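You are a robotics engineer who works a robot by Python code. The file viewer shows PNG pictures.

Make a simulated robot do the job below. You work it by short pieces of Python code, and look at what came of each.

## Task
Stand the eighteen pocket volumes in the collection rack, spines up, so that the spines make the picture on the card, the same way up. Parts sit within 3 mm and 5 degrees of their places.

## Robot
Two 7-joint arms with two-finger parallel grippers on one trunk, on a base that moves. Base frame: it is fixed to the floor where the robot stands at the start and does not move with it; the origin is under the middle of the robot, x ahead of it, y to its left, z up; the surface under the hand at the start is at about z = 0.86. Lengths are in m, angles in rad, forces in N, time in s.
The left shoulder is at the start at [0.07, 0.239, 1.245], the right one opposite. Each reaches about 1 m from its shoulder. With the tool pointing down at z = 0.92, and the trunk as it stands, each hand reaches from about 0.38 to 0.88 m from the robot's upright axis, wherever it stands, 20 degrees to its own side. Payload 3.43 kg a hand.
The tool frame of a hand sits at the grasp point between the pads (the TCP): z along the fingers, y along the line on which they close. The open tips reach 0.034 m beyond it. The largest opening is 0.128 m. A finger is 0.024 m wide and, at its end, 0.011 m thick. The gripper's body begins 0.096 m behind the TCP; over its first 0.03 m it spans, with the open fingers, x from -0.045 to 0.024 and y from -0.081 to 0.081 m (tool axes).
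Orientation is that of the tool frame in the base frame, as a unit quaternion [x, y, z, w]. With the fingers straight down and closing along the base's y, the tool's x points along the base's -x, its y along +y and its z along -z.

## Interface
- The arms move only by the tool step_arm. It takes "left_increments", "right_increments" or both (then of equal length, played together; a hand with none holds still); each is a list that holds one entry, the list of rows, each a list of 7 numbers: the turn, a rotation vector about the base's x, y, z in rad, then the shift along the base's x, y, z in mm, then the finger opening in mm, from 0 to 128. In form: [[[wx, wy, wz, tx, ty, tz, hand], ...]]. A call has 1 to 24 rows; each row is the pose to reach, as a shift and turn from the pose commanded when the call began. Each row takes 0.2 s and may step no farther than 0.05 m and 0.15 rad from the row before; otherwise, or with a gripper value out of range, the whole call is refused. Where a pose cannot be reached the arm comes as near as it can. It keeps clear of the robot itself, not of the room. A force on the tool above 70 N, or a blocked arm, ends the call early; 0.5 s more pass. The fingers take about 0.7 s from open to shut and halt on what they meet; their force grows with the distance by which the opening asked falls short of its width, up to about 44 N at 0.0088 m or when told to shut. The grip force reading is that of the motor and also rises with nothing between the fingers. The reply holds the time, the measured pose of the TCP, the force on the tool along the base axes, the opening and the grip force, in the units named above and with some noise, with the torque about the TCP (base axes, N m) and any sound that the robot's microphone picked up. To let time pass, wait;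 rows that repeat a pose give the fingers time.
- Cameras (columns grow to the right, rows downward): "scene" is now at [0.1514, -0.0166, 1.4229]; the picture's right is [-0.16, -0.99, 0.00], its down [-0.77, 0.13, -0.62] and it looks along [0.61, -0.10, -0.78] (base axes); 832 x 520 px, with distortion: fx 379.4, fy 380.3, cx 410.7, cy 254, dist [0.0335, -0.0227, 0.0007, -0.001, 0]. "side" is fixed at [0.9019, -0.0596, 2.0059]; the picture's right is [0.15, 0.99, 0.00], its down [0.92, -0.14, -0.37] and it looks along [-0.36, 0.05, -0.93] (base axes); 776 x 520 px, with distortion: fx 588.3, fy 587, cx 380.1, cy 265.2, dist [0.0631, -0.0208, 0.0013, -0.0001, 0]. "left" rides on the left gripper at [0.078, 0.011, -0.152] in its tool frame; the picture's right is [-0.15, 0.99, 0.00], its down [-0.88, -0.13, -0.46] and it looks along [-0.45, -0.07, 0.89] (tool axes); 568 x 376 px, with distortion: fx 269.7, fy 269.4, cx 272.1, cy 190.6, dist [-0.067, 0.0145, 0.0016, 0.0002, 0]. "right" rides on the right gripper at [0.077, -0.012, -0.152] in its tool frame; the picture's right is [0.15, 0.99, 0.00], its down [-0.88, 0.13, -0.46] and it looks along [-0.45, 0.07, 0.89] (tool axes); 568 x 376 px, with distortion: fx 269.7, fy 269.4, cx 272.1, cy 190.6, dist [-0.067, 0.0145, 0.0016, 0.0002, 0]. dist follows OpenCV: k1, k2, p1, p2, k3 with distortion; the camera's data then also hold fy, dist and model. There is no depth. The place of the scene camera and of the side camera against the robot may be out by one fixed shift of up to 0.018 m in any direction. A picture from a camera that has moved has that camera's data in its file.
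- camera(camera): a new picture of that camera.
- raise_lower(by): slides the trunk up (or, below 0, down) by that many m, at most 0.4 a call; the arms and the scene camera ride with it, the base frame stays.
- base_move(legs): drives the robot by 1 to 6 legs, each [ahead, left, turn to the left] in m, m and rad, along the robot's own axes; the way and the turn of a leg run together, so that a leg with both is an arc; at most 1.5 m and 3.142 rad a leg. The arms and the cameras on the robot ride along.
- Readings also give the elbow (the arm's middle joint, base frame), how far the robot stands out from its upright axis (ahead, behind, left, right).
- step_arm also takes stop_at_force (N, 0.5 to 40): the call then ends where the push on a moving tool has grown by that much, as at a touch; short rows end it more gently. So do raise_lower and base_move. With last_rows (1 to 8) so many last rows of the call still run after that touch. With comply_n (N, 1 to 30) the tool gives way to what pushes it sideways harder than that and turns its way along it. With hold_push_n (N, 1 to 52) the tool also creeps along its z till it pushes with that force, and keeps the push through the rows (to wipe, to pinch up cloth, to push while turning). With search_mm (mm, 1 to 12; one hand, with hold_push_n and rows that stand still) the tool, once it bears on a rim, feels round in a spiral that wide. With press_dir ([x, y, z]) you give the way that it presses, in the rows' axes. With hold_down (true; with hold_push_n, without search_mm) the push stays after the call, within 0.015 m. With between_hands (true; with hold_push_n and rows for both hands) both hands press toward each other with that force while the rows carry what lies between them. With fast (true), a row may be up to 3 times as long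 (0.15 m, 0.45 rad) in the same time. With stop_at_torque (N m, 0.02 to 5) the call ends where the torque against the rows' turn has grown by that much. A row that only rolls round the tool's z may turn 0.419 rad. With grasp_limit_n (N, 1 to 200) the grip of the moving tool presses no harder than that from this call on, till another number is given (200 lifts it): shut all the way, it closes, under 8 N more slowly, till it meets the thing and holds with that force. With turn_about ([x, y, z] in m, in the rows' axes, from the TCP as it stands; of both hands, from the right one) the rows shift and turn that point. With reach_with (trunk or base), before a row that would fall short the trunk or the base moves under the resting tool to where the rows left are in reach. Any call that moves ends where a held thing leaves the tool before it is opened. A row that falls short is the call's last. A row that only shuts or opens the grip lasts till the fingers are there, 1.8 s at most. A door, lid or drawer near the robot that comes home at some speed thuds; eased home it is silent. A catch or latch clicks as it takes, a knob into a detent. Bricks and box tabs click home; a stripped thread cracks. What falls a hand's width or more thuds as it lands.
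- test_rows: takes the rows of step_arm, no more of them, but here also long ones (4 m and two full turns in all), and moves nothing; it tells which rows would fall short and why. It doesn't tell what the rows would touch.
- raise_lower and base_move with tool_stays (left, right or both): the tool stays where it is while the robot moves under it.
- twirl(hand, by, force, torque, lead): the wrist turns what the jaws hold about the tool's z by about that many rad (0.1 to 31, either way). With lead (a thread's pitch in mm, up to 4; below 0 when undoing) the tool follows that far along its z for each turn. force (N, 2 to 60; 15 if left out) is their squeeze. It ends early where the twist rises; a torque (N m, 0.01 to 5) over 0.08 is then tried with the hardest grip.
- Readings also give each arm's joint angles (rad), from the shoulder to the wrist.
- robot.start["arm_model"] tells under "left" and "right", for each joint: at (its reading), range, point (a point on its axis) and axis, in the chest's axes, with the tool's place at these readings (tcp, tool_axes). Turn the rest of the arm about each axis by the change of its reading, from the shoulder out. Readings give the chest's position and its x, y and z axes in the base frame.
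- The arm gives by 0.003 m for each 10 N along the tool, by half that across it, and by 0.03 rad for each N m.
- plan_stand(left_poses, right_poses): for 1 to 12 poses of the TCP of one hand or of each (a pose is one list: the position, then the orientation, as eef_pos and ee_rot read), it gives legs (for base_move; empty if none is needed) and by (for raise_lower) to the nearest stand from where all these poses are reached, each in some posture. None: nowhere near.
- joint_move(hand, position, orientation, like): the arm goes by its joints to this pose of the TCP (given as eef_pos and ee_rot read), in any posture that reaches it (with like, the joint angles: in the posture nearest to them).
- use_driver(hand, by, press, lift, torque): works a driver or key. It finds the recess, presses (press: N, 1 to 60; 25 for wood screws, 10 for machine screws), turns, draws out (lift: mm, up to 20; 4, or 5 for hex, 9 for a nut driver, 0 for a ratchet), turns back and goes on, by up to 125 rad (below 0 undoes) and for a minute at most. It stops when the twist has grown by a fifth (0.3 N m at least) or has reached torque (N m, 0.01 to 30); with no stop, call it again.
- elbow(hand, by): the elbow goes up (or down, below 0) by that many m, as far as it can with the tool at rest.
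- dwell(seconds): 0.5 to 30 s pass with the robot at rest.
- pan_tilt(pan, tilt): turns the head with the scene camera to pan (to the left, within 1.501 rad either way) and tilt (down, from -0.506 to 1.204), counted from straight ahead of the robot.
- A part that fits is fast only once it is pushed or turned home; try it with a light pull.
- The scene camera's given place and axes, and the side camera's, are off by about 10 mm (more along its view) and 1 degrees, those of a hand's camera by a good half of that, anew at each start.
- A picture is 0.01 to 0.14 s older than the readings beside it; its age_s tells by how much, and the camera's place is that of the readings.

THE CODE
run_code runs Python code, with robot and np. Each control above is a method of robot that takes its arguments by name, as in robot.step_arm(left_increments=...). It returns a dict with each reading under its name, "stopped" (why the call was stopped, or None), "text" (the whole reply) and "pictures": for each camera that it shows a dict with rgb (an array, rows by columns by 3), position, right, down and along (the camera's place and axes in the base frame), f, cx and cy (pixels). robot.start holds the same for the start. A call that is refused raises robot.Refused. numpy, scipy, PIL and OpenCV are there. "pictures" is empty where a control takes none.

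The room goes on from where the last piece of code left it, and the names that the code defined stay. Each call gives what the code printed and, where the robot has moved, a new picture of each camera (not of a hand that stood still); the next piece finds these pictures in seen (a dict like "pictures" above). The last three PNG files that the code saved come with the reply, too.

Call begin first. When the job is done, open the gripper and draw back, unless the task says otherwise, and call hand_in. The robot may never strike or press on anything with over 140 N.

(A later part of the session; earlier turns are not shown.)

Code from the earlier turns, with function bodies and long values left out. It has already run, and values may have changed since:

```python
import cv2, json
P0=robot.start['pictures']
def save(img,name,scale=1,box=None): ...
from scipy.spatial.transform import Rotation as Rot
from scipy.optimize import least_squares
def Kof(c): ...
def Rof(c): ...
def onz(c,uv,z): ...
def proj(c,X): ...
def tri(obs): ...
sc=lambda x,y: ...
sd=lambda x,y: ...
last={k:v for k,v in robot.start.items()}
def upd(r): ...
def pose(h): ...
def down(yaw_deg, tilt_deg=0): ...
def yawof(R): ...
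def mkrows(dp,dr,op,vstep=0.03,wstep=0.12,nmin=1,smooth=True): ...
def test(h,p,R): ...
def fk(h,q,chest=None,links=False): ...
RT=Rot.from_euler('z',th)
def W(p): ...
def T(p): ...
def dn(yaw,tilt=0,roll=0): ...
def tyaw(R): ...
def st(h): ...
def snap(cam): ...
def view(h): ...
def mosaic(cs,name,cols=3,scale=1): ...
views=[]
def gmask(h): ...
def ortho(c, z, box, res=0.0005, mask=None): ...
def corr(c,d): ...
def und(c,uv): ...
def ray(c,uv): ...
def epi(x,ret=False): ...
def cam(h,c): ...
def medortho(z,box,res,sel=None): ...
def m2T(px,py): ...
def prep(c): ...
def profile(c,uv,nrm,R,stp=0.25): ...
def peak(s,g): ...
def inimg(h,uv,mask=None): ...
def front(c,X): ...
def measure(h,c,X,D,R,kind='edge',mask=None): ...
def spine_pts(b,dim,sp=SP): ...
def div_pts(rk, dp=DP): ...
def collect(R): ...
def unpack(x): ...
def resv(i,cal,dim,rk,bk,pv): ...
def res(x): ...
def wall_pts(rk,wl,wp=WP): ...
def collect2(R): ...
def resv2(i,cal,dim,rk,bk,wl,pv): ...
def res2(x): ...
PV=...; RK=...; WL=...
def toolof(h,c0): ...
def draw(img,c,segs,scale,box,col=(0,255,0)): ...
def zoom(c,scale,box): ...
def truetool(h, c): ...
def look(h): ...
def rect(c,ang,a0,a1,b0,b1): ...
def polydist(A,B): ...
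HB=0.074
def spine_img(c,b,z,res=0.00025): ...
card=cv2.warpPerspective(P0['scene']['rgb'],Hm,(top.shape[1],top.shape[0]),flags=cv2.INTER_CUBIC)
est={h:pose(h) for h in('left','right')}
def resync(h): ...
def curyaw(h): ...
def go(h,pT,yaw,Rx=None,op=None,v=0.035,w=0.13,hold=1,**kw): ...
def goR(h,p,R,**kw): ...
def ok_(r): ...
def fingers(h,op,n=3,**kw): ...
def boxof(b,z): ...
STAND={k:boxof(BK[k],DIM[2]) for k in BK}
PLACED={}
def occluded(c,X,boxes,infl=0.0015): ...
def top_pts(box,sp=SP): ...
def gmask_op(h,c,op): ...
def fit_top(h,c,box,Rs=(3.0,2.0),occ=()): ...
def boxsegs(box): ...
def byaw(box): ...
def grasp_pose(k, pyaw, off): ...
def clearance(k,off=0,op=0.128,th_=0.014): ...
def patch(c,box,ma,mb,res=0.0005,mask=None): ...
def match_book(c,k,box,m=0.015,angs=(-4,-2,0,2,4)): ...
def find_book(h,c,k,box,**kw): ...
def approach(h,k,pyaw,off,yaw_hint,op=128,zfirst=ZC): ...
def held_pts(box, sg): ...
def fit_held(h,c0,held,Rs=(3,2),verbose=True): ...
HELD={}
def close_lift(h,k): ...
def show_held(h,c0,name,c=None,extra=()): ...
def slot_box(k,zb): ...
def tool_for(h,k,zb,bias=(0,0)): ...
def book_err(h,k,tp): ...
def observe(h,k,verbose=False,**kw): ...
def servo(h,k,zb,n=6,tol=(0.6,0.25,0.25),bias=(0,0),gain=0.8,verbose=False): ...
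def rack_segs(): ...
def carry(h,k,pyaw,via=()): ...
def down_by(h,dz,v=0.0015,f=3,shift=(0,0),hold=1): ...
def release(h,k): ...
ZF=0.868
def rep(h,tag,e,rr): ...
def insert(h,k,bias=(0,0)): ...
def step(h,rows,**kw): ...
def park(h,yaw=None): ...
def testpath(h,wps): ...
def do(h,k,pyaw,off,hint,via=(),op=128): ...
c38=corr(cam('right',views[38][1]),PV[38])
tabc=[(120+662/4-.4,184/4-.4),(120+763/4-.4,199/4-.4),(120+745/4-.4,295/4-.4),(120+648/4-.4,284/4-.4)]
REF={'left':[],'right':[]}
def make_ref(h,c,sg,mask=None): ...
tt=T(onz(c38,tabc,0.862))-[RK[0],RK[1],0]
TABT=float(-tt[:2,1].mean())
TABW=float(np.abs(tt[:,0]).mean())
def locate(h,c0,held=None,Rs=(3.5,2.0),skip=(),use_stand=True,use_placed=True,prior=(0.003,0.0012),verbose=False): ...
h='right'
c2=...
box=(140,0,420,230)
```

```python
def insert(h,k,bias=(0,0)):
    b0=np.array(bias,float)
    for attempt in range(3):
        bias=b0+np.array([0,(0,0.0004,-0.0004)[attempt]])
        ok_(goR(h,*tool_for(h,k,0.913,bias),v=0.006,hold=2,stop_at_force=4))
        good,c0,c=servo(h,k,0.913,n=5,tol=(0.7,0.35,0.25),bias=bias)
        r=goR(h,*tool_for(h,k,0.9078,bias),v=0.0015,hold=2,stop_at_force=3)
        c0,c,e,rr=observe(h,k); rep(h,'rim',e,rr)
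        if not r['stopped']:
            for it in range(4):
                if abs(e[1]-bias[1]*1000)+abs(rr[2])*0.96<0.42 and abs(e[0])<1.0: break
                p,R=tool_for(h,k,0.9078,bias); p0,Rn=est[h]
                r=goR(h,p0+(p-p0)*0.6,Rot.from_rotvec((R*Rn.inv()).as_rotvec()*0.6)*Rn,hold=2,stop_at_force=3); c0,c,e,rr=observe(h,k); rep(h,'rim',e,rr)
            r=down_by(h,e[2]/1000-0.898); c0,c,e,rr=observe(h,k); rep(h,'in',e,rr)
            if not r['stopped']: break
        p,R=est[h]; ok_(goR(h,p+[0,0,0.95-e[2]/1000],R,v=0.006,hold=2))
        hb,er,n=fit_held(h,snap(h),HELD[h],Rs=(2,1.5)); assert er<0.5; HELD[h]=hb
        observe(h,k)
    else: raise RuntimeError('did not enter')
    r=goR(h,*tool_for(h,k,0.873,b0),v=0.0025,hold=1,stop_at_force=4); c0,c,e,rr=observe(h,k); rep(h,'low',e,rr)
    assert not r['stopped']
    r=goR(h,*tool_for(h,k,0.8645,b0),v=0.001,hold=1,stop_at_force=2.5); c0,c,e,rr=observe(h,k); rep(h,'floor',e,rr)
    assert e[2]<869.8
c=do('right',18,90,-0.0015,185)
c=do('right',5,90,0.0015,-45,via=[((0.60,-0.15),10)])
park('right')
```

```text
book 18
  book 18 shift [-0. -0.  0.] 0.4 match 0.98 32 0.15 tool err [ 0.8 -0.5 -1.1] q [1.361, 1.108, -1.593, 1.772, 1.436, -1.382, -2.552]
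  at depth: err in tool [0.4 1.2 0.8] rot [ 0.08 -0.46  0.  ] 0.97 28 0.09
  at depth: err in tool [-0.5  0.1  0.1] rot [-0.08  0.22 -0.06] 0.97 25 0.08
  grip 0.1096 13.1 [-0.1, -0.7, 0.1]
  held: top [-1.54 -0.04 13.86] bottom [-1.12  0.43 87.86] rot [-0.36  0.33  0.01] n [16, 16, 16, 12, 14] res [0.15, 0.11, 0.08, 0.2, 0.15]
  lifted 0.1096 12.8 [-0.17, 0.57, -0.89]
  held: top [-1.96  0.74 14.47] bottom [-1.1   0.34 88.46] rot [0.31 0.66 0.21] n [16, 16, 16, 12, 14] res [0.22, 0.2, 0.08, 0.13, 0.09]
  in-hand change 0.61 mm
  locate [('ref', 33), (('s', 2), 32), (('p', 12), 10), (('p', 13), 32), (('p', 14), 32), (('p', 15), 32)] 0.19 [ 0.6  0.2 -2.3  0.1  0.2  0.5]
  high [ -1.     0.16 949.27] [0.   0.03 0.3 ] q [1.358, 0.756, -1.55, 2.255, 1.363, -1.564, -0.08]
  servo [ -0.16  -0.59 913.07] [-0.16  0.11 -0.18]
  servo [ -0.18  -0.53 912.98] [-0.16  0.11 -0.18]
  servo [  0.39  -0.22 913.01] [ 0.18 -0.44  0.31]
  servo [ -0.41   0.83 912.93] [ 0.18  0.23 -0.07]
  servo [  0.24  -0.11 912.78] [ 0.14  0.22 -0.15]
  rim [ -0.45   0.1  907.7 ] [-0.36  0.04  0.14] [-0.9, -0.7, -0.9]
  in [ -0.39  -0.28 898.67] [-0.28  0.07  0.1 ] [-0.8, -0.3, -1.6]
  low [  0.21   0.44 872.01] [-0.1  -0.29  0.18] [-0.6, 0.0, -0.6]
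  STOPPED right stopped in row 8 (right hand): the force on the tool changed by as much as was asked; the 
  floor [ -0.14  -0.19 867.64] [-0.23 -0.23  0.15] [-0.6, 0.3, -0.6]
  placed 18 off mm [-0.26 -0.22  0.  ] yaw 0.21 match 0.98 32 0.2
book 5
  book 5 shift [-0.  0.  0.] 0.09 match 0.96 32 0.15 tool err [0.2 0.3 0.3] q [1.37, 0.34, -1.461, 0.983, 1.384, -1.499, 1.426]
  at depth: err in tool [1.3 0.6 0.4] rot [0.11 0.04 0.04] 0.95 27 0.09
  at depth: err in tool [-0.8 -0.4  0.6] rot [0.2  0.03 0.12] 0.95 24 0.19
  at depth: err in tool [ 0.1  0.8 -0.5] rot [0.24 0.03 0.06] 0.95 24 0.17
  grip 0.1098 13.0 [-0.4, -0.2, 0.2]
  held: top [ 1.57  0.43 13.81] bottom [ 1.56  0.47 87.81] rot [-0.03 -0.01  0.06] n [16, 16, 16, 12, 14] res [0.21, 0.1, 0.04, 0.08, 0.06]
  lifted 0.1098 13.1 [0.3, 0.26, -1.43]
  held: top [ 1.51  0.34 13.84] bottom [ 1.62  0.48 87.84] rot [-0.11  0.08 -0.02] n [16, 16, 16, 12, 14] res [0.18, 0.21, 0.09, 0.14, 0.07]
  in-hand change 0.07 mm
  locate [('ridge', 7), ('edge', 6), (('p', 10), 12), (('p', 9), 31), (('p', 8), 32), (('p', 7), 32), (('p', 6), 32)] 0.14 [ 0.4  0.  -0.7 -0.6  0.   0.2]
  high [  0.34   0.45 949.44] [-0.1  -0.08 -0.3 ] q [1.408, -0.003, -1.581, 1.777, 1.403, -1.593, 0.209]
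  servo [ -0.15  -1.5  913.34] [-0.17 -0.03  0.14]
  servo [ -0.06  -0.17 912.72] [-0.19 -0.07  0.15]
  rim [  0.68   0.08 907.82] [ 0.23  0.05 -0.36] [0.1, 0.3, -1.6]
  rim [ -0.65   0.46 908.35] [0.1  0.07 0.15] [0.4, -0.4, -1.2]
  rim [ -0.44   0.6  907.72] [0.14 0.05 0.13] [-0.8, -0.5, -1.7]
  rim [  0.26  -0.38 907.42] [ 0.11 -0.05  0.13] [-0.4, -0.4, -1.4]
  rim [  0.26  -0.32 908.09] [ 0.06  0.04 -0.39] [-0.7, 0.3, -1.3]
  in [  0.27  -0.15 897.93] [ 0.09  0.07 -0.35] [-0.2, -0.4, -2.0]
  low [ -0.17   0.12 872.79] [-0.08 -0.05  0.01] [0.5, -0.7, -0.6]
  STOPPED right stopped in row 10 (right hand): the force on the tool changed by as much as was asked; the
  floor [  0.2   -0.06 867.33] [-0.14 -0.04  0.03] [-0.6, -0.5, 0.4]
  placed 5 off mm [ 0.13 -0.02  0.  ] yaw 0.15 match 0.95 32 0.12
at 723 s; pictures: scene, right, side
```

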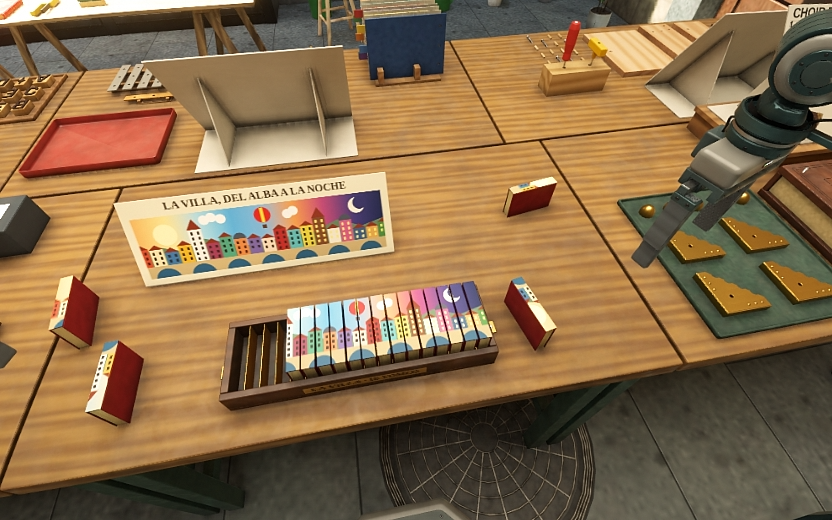

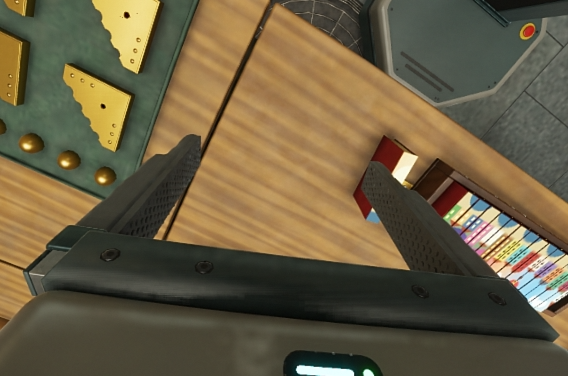

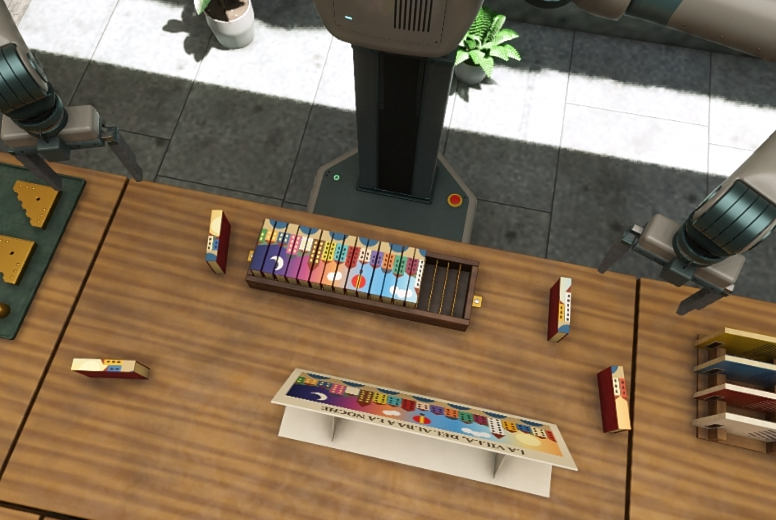

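```python
h='left'; resync(h)
ok_(go(h,[0.46,0.224,1.065],-90)); ok_(go(h,[0.46,0.224,1.0],-90,v=0.02,hold=3))
c0=snap(h); c,d=locate(h,c0,verbose=True); est[h]=truetool(h,c)
REF['left'].append(make_ref(h,c,1))
save(zoom(c,4,(140,0,420,230)),'a.png')
ok_(go(h,[0.46,0.224,1.065],-90,hold=0))
c40=corr(cam('right',views[40][1]),PV[40]); X,D=make_ref('right',c40,1); REF['right'].append((X[:20],D[:20]))
c=do('left',4,-90,0.0015,93)
park('left',-80)
```

```text
locate [('ridge', 28), ('edge', 18), (('p', 6), 31), (('p', 5), 32)] 0.17 [-0.5 -0.8  0.5 -1.3 -0.9  0.1]
[ 0.1  0.5  0.3  0.4  0.6  0.3  0.9  0.4  0.1  0.1 -1.2 -1.4 -1.2 -1.3 -1.4 -1.2 -1.2 -1.2 -1.  -1.1 -0.8 -0.8 -0.8 -0.8 -0.9] 33
[-0.6 -0.4 -0.  -0.5 -0.  -0.3 -0.4 -0.2 -0.4 -0.  -2.4 -0.4 -0.4 -0.9 -0.7 -0.3 -0.8 -0.3 -0.7 -0.3 -3.  -2.8 -2.5 -3.  -2.9] 23
book 4
  book 4 shift [ 0. -0.  0.] 0.03 match 0.99 32 0.21 tool err [1.  1.3 0.1] q [1.131, 1.286, -1.395, 2.122, 1.339, -1.426, 2.463]
  at depth: err in tool [ 0.3 -0.6 -0.5] rot [-0.04 -0.15  0.21] 0.97 28 0.19
  grip 0.1097 13.1 [-0.1, 1.3, 1.9]
  held: top [-1.59  0.61 14.98] bottom [-2.26  0.26 88.98] rot [ 0.27 -0.52  0.2 ] n [16, 16, 16, 12, 14] res [0.17, 0.31, 0.06, 0.07, 0.07]
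  lifted 0.1097 12.8 [-0.59, 0.03, -0.66]
  held: top [-1.64  0.78 15.24] bottom [-2.3   0.21 89.23] rot [ 0.44 -0.52  0.24] n [16, 16, 15, 12, 14] res [0.11, 0.87, 0.09, 0.09, 0.1]
  in-hand change 0.26 mm
  locate [('ridge', 21), ('edge', 14), ('ref', 33), (('p', 11), 18), (('p', 10), 32), (('p', 9), 30), (('p', 8), 32), (('p', 7), 20)] 0.21 [ 0.  -0.7  1.5 -0.2 -0.7  0.7]
  high [ -0.68  -1.38 950.27] [-0.21  0.28 -0.02] q [1.307, 0.698, -1.487, 2.239, 1.356, -1.632, -0.037]
  servo [ -0.24  -0.37 913.26] [-0.27 -0.06 -0.02]
  rim [ -0.28   0.28 907.32] [ 0.34 -0.07 -0.04] [-0.4, -0.5, -0.9]
  rim [ -0.36   0.29 907.22] [ 0.33 -0.1  -0.01] [-0.3, 0.4, -1.5]
  rim [  0.74  -0.47 908.29] [-0.13  0.01  0.04] [0.1, -0.4, -0.2]
  in [  0.79  -0.13 897.71] [-0.14  0.07  0.04] [-0.7, 0.3, -1.0]
  low [ -0.57  -0.75 873.5 ] [-0.1  -0.05  0.06] [0.1, 1.0, -0.9]
  STOPPED left stopped in row 9 (left hand): the force on the tool changed by as much as was asked; the c
  floor [ -0.04  -0.6  867.35] [-0.09  0.08  0.07] [0.4, 0.5, -1.0]
  placed 4 off mm [0.02 0.14 0.  ] yaw 0.11 match 0.98 32 0.24
at 771 s; pictures: scene, left, side, a.png
```

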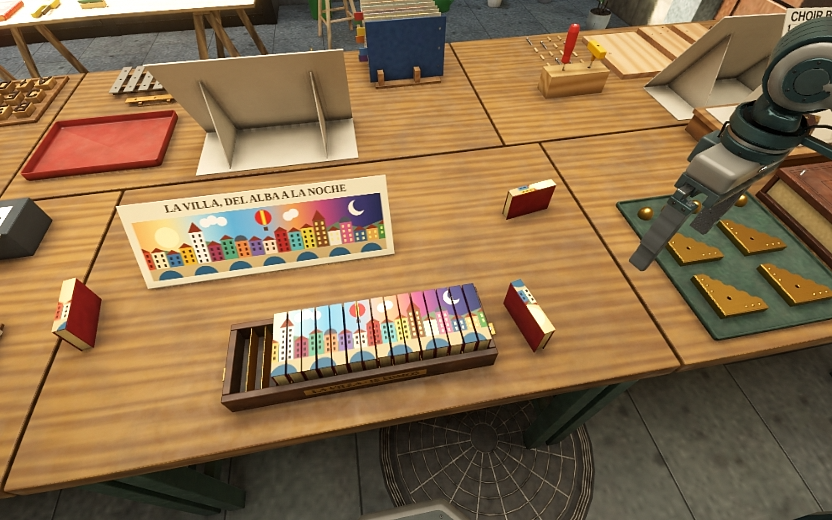

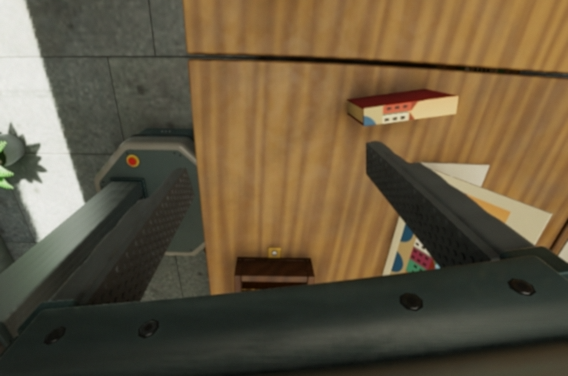

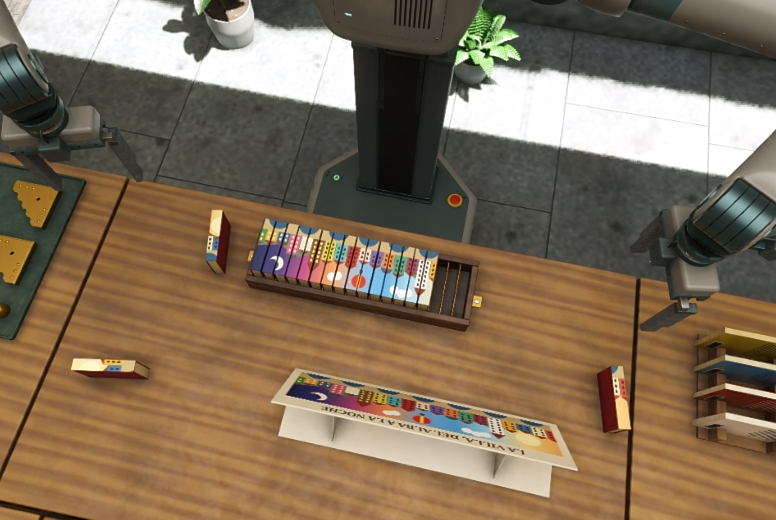

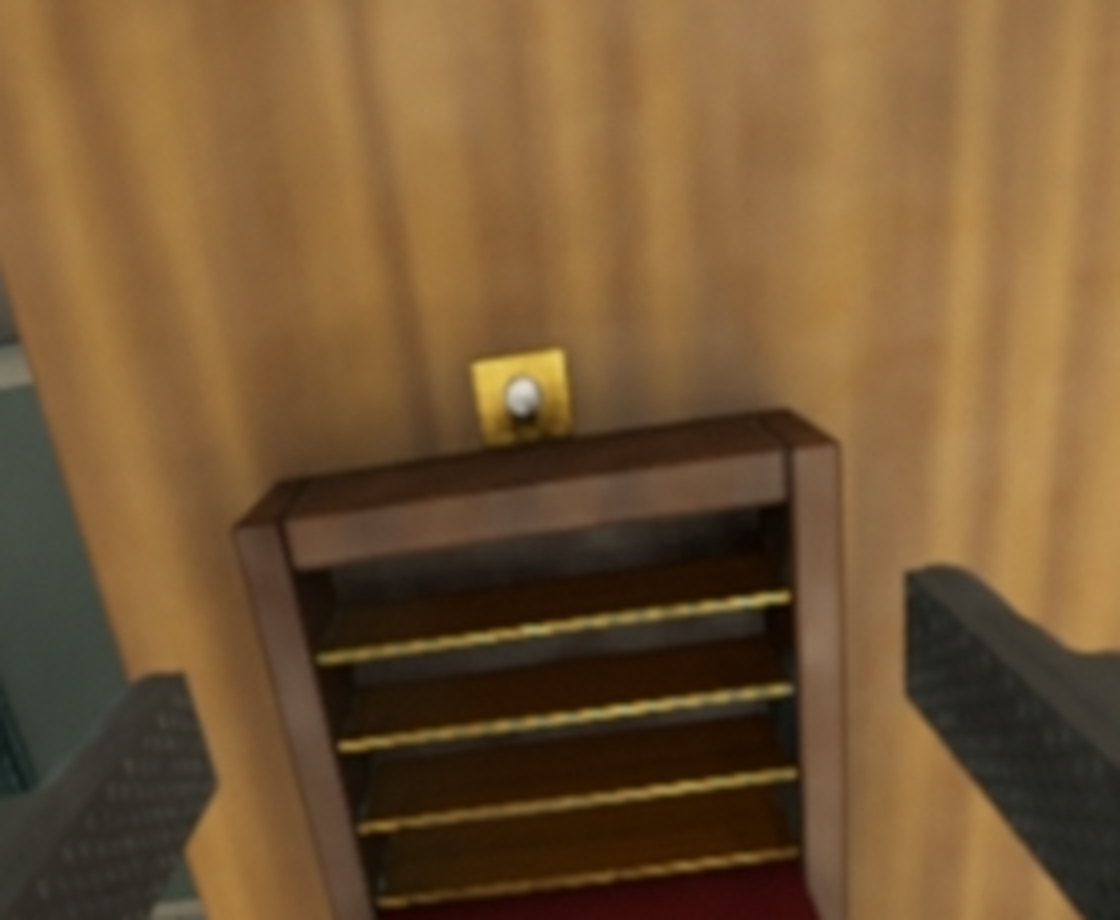

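```python
resync('right')
c=do('right',3,90,0.0015,10,via=[((0.55,-0.15),60)])
c=do('right',2,90,0.0015,-79)
park('right')
```

```text
book 3
  book 3 shift [0. 0. 0.] 0.0 match 0.97 31 0.08 tool err [-0.1  0.7  1. ] q [1.311, 0.66, -1.37, 1.044, 1.372, -1.501, 0.201]
  at depth: err in tool [-0.1  0.9 -0.6] rot [-0.17 -0.12  0.17] 0.96 28 0.12
  grip 0.1097 13.1 [-0.2, -0.3, -0.6]
  held: top [ 1.38  0.47 13.02] bottom [ 1.61  0.43 87.02] rot [ 0.03  0.18 -0.09] n [16, 16, 16, 12, 14] res [0.1, 0.16, 0.06, 0.04, 0.09]
  lifted 0.1097 13.7 [-0.16, -0.1, -1.18]
  held: top [ 1.56  0.47 12.82] bottom [ 1.57  0.41 86.82] rot [ 0.04  0.   -0.09] n [16, 16, 16, 12, 14] res [0.1, 0.14, 0.17, 0.07, 0.07]
  in-hand change 0.20 mm
  locate [('edge', 3), (('p', 8), 9), (('p', 7), 29), (('p', 6), 32), (('p', 5), 32), (('p', 4), 32)] 0.16 [ 0.7 -0.7  0.3 -0.4 -0.5  0.6]
  high [  0.06   2.09 948.89] [ 0.35  0.49 -0.36] q [1.356, -0.106, -1.532, 1.648, 1.365, -1.632, 0.176]
  servo [  0.47  -0.91 912.54] [-0.07 -0.41 -0.06]
  servo [ -1.03   1.05 912.94] [-0.14  0.2  -0.01]
  servo [ -0.23   0.18 912.47] [-0.13  0.24 -0.06]
  rim [  0.71  -0.46 908.16] [-0.29 -0.24 -0.06] [-0.2, 0.5, -2.0]
  rim [  0.8    0.09 907.92] [ 0.15 -0.29  0.41] [0.8, -0.4, -1.1]
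  rim [  0.38  -1.95 909.27] [ 1.22 -0.04 -0.03] [-0.9, 0.5, -1.5]
  rim [ -0.68   1.47 907.24] [-0.75  0.   -0.07] [-0.5, 0.2, -1.9]
  rim [  0.03  -0.2  907.63] [-0.4   0.06 -0.  ] [-0.6, 0.5, -0.9]
  in [ -0.26  -0.3  898.33] [-0.27  0.01 -0.13] [0.9, 1.1, -0.8]
  low [  0.38   0.16 872.71] [ 0.2   0.03 -0.02] [-0.2, -0.1, -1.1]
  STOPPED right stopped in row 10 (right hand): the force on the tool changed by as much as was asked; the
  floor [ -0.21   0.37 867.49] [ 0.23 -0.08 -0.02] [0.9, 0.1, 0.4]
  placed 3 off mm [-0.3   0.44  0.  ] yaw 0.1 match 0.96 32 0.12
book 2
  book 2 shift [-0. -0.  0.] 0.0 match 0.98 32 0.11 tool err [-0.4  0.4 -0.1] q [1.138, 0.993, -1.382, 2.232, 1.278, -1.574, 2.59]
  at depth: err in tool [-0.6  1.   0.2] rot [-0.12  0.1   0.33] 0.96 28 0.1
  at depth: err in tool [ 0.4 -0.9 -0.4] rot [-0.09  0.08 -0.18] 0.96 24 0.09
  grip 0.1097 13.0 [0.0, -0.2, 0.4]
  held: top [ 1.71  0.41 14.28] bottom [ 1.58  0.39 88.28] rot [ 0.02 -0.1  -0.19] n [16, 16, 16, 12, 14] res [0.1, 0.09, 0.07, 0.1, 0.05]
  lifted 0.1097 13.2 [-0.25, -0.16, -0.74]
  held: top [ 1.63  0.35 14.53] bottom [ 1.64  0.36 88.53] rot [-0.01  0.01 -0.26] n [16, 15, 16, 12, 14] res [0.14, 0.1, 0.11, 0.13, 0.04]
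  in-hand change 0.26 mm
  locate [(('p', 7), 12), (('p', 6), 32), (('p', 5), 32), (('p', 4), 32), (('p', 3), 29)] 0.12 [-0.6 -1.4 -0.6 -0.5 -0.2  1.1]
  high [  0.96  -0.15 950.06] [ 0.07  0.27 -0.13] q [1.398, -0.164, -1.576, 1.574, 1.401, -1.592, 0.168]
  servo [ -0.32  -0.24 912.53] [-0.12 -0.09 -0.06]
  rim [  0.5   -0.51 908.87] [-0.14 -0.14  0.01] [-0.4, -0.1, -1.1]
  rim [  0.59  -0.45 908.53] [-0.15 -0.14  0.01] [0.3, 0.4, -1.6]
  rim [ -0.87   0.12 908.17] [-0.13  0.46 -0.05] [0.0, 0.8, -0.9]
  in [ -0.52   0.02 897.12] [-0.16  0.46 -0.08] [0.0, 1.1, -0.5]
  low [  0.    -0.25 873.21] [ 0.07 -0.09 -0.01] [0.1, -0.9, -1.2]
  STOPPED right stopped in row 9 (right hand): the force on the tool changed by as much as was asked; the 
  floor [ -0.24  -0.08 866.97] [-0.07 -0.06 -0.02] [0.6, 0.3, 0.4]
  placed 2 off mm [-0.46  0.01  0.  ] yaw 0.04 match 0.98 32 0.09
at 854 s; pictures: scene, side
```

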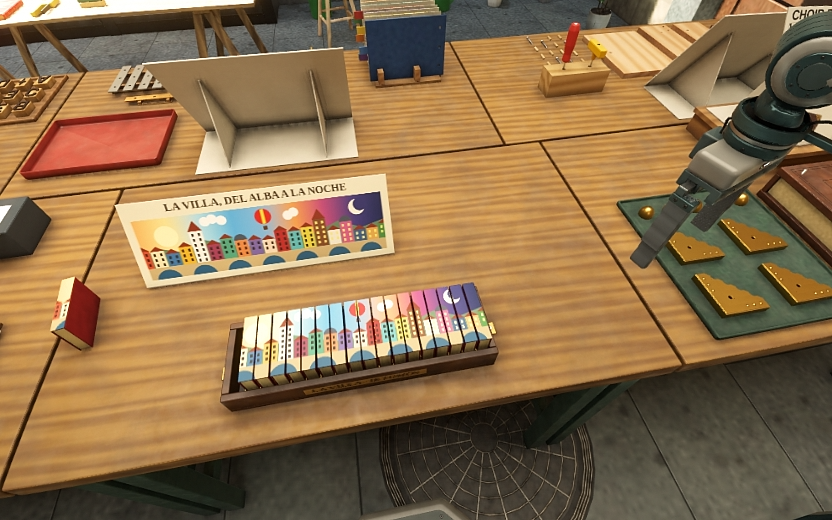

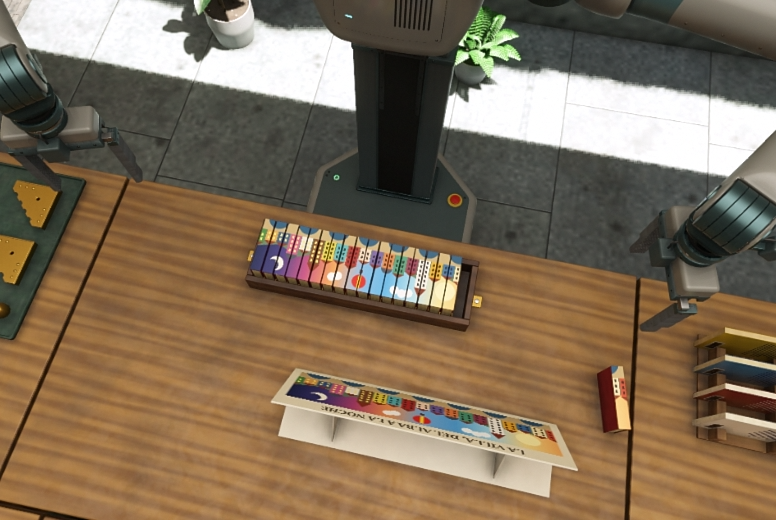

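```python
resync('left')
c=do('left',1,-90,0.0015,-80,via=[((0.52,0.42),-85)])
park('left')
```

```text
book 1
  book 1 shift [-0.  0.  0.] -0.04 match 0.97 32 0.2 tool err [-0.6  0.8  0.4] q [1.264, 1.122, -1.417, 1.47, 1.447, -1.431, -1.049]
  at depth: err in tool [ 1.7  0.3 -0.9] rot [-0.14  0.3   0.22] 0.95 25 0.17
  at depth: err in tool [-0.6 -0.2  0.7] rot [ 0.02 -0.19  0.19] 0.94 28 0.18
  grip 0.1094 13.1 [-0.6, 0.3, -0.5]
  held: top [-2.11  0.64 15.13] bottom [-2.63  0.28 89.13] rot [ 0.28 -0.4   0.24] n [16, 15, 16, 12, 14] res [0.17, 0.22, 0.09, 0.09, 0.15]
  lifted 0.1094 13.6 [0.03, -0.36, -1.0]
  held: top [-2.15  0.72 15.21] bottom [-2.66  0.26 89.21] rot [ 0.36 -0.4   0.27] n [16, 16, 16, 12, 14] res [0.23, 1.3, 0.19, 0.19, 0.16]
  in-hand change 0.09 mm
  locate [('ref', 33), (('p', 8), 16), (('p', 7), 32), (('p', 6), 32), (('p', 5), 32), (('p', 4), 20)] 0.2 [-0.8  0.3  1.8  0.1  0.1  1. ]
  high [ -0.29  -0.81 949.31] [-0.34 -0.07 -0.11] q [1.3, 0.888, -1.443, 2.276, 1.379, -1.616, -0.194]
  servo [ -0.78   0.55 912.99] [ 0.29 -0.07 -0.16]
  servo [  0.32   0.93 912.77] [ 0.16  0.05 -0.16]
  servo [  0.05  -0.34 912.88] [-0.25  0.11  0.33]
  servo [ -0.58  -0.43 912.79] [ 0.26  0.12 -0.16]
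  rim [ -0.17  -0.38 908.62] [-0.2  -0.15 -0.21] [1.1, -0.2, -0.8]
  rim [ -0.03  -0.23 907.64] [-0.22 -0.19  0.34] [0.5, -0.5, -1.1]
  in [ -0.14  -0.39 898.32] [-0.16 -0.16  0.29] [0.3, -0.1, -0.1]
  low [  0.89  -0.07 873.06] [-0.1  -0.05 -0.03] [-0.5, -1.2, -0.6]
  STOPPED left stopped in row 9 (left hand): the force on the tool changed by as much as was asked; the c
  floor [  0.2   -0.07 867.08] [-0.13  0.   -0.03] [-0.1, -1.6, -1.3]
  placed 1 off mm [-0.23 -0.44  0.  ] yaw 0.04 match 0.96 32 0.43
at 892 s; pictures: scene, left, side
```

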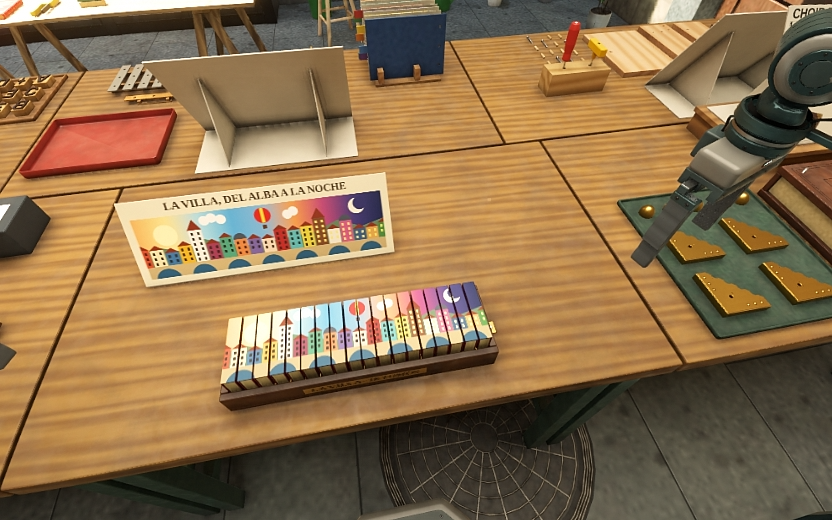

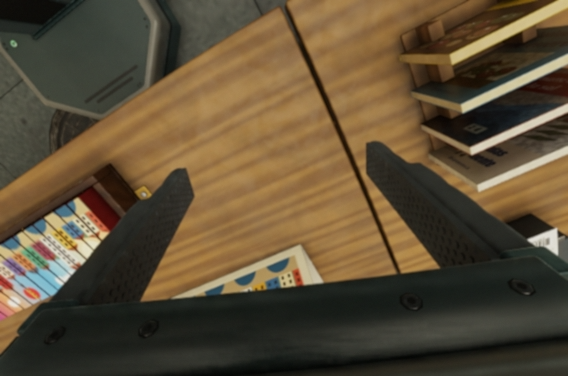

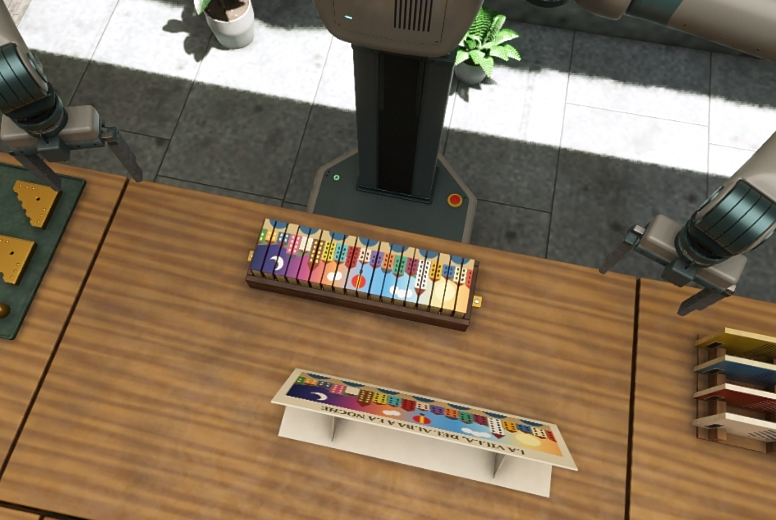

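```python
h='right'; resync(h); fin=[]
for p,y in (([0.50,-0.10,1.06],0),([0.50,0.02,1.08],0),([0.50,0.14,1.06],0),([0.46,0.16,1.06],90),([0.46,0.02,1.06],90),([0.46,-0.12,1.06],90)):
    ok_(go(h,p,y,hold=3)); c0=snap(h); c,d=locate(h,c0); est[h]=truetool(h,c); fin.append(c)
ok_(go('right',[0.40,-0.45,1.16],20)); resync('left'); ok_(go('left',[0.40,0.48,1.16],-20))
for k in range(1,19):
    sp,sR=slot_box(k,ZF); O_=[]
    for c in fin:
        X,_=top_pts(PLACED[k]); q=X.mean(0)-c['position']
        if -q[2]/np.linalg.norm(q)<0.75: continue
        X,D=top_pts(PLACED[k]); uv,n,ok=measure(h,c,X,D,1.5)
        if ok.sum()>20: O_.append((c,uv,n,ok))
    mk=lambda x:(sp+sR.apply(x[:3]),sR*Rot.from_rotvec([0,x[3],x[4]]))
    s=least_squares(lambda x:np.concatenate([((proj(c,top_pts(mk(x))[0])-uv)*n).sum(1)[ok] for c,uv,n,ok in O_]),np.zeros(5),loss='soft_l1',f_scale=0.5,x_scale=0.001)
    print(k,len(O_),'off mm',np.round(s.x[:3]*1000,1),'pitch,yaw deg',np.round(np.degrees(s.x[3:]),1))
im,mk_,_,_=ortho(fin[1],ZF+HB,(0.395,0.525,-0.20,0.25),0.000278)
save(np.vstack([cv2.resize(card,(im.shape[1],440)),im]),'a.png')
upd(robot.dwell(seconds=2)); s1=snap('side')
save(np.hstack([P0['side']['rgb'],s1['rgb']]),'b.png')
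print(last['left_opening'],last['right_opening'])
```

```text
1 3 off mm [0.2 0.3 0. ] pitch,yaw deg [0.5 0.3]
2 3 off mm [-0.3 -0.   0.2] pitch,yaw deg [0.4 0.2]
3 3 off mm [-0.6  0.3  0.2] pitch,yaw deg [-0.3 -0.1]
4 4 off mm [-0.1  0.1  0.1] pitch,yaw deg [0.4 0.2]
5 4 off mm [ 0.2  0.  -0. ] pitch,yaw deg [0.2 0.2]
6 5 off mm [ 0.   0.5 -0. ] pitch,yaw deg [-0.2 -0. ]
7 5 off mm [ 0.1  0.3 -0.1] pitch,yaw deg [0.1 0.2]
8 5 off mm [-0.3  0.7 -0.2] pitch,yaw deg [-0.2 -0.1]
9 4 off mm [-0.1  0.2 -0.2] pitch,yaw deg [ 0.  -0.1]
10 5 off mm [-0.5  0.7 -0.1] pitch,yaw deg [0.1 0. ]
11 5 off mm [ 0.1  0.3 -0. ] pitch,yaw deg [-0.1 -0.2]
12 5 off mm [-0.6 -0.   0.1] pitch,yaw deg [-0.1  0.1]
13 5 off mm [-0.3  0.3 -0. ] pitch,yaw deg [-0. -0.]
14 5 off mm [-0.3 -0.2  0.1] pitch,yaw deg [-0.1 -0.1]
15 4 off mm [-0.4  0.1  0.1] pitch,yaw deg [-0.  -0.1]
16 3 off mm [-0.7  0.4 -0.1] pitch,yaw deg [-0.4 -0.1]
17 3 off mm [-0.5  0.2 -0.4] pitch,yaw deg [-0.2  0.1]
18 3 off mm [-0.4 -0.2 -0.3] pitch,yaw deg [-0.6 -0. ]
0.1257 0.1258
at 912 s; pictures: scene, right, left, side, a.png, b.png
```

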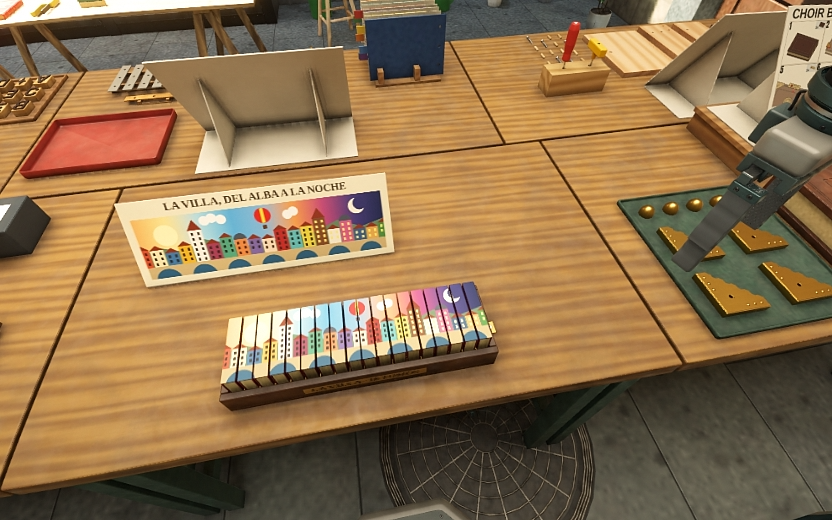

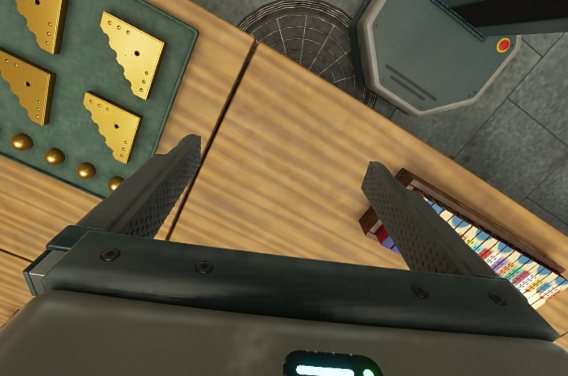

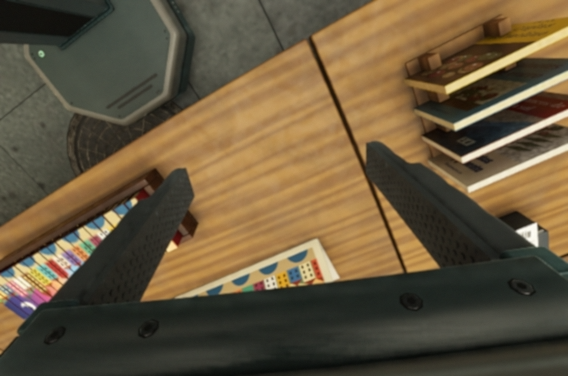

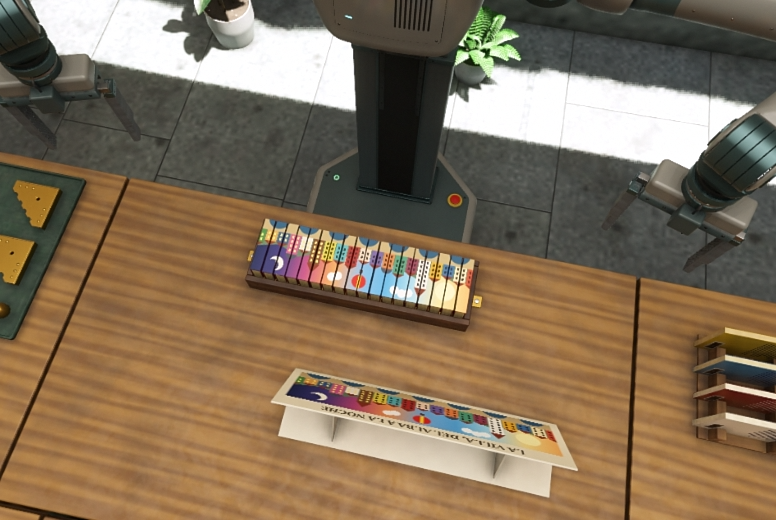

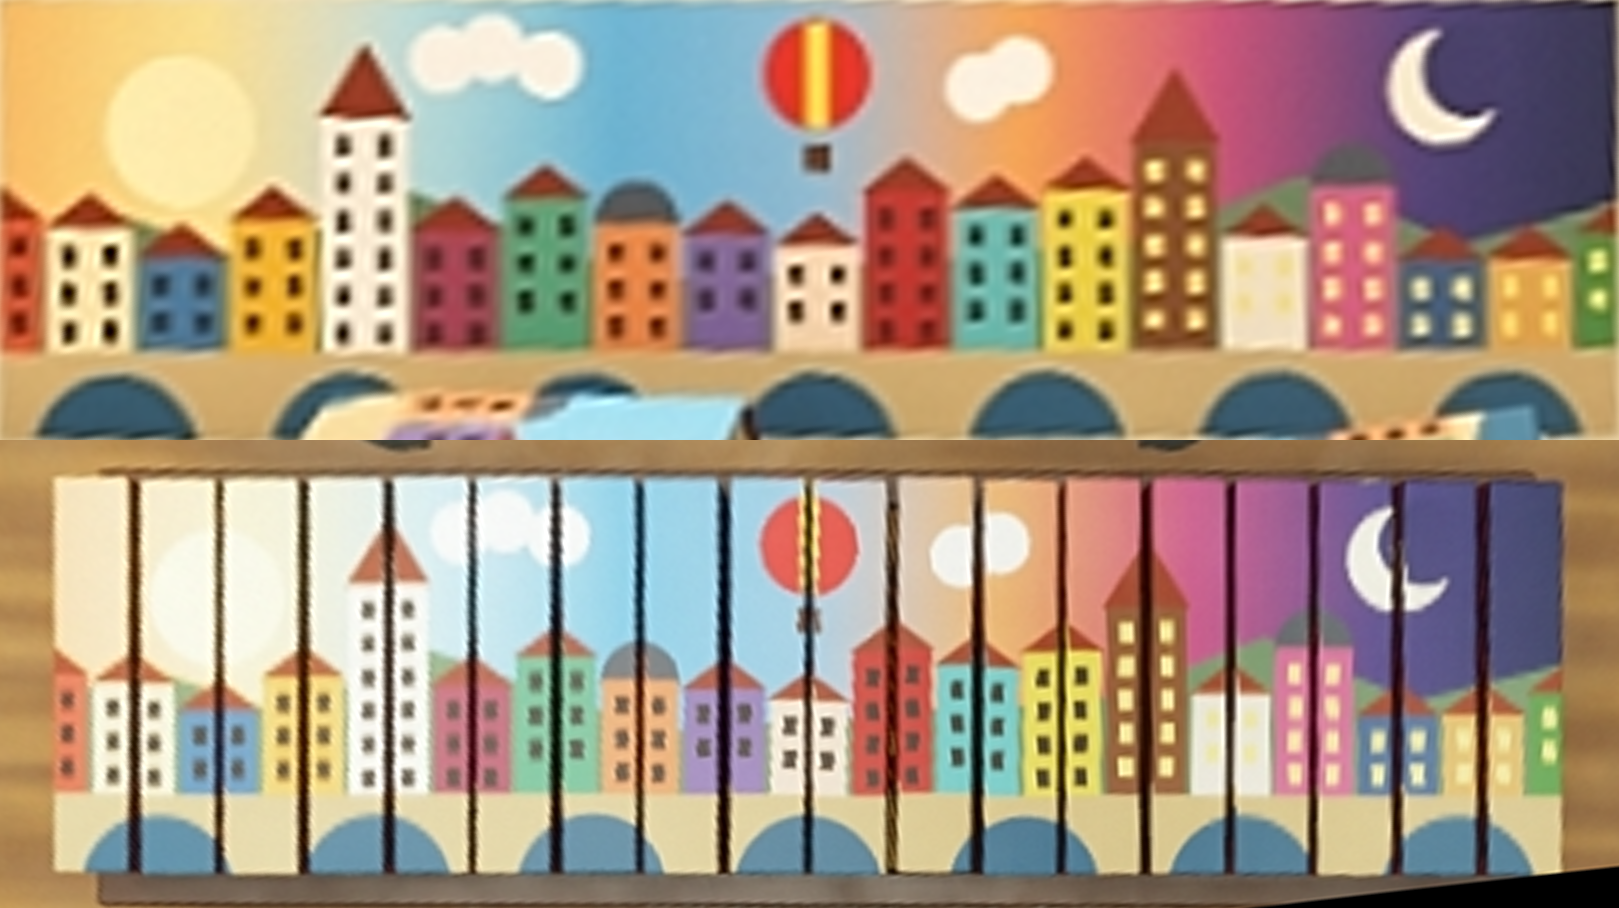

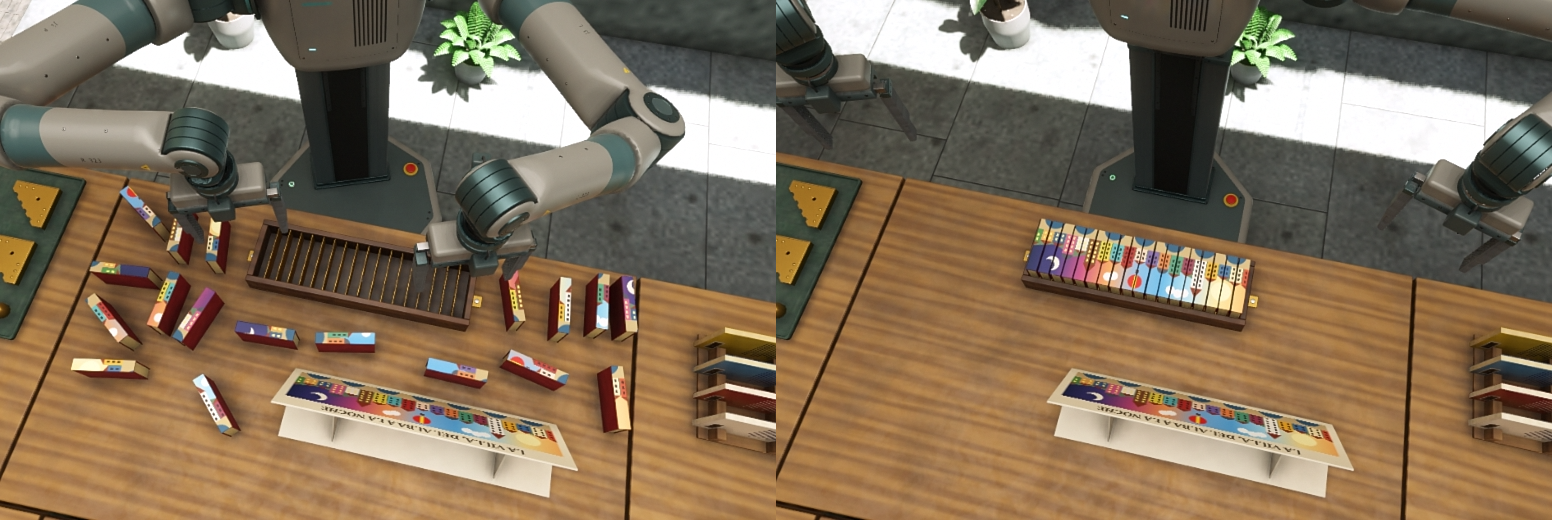

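Request:
hand_in()

```text
Handed in.
```

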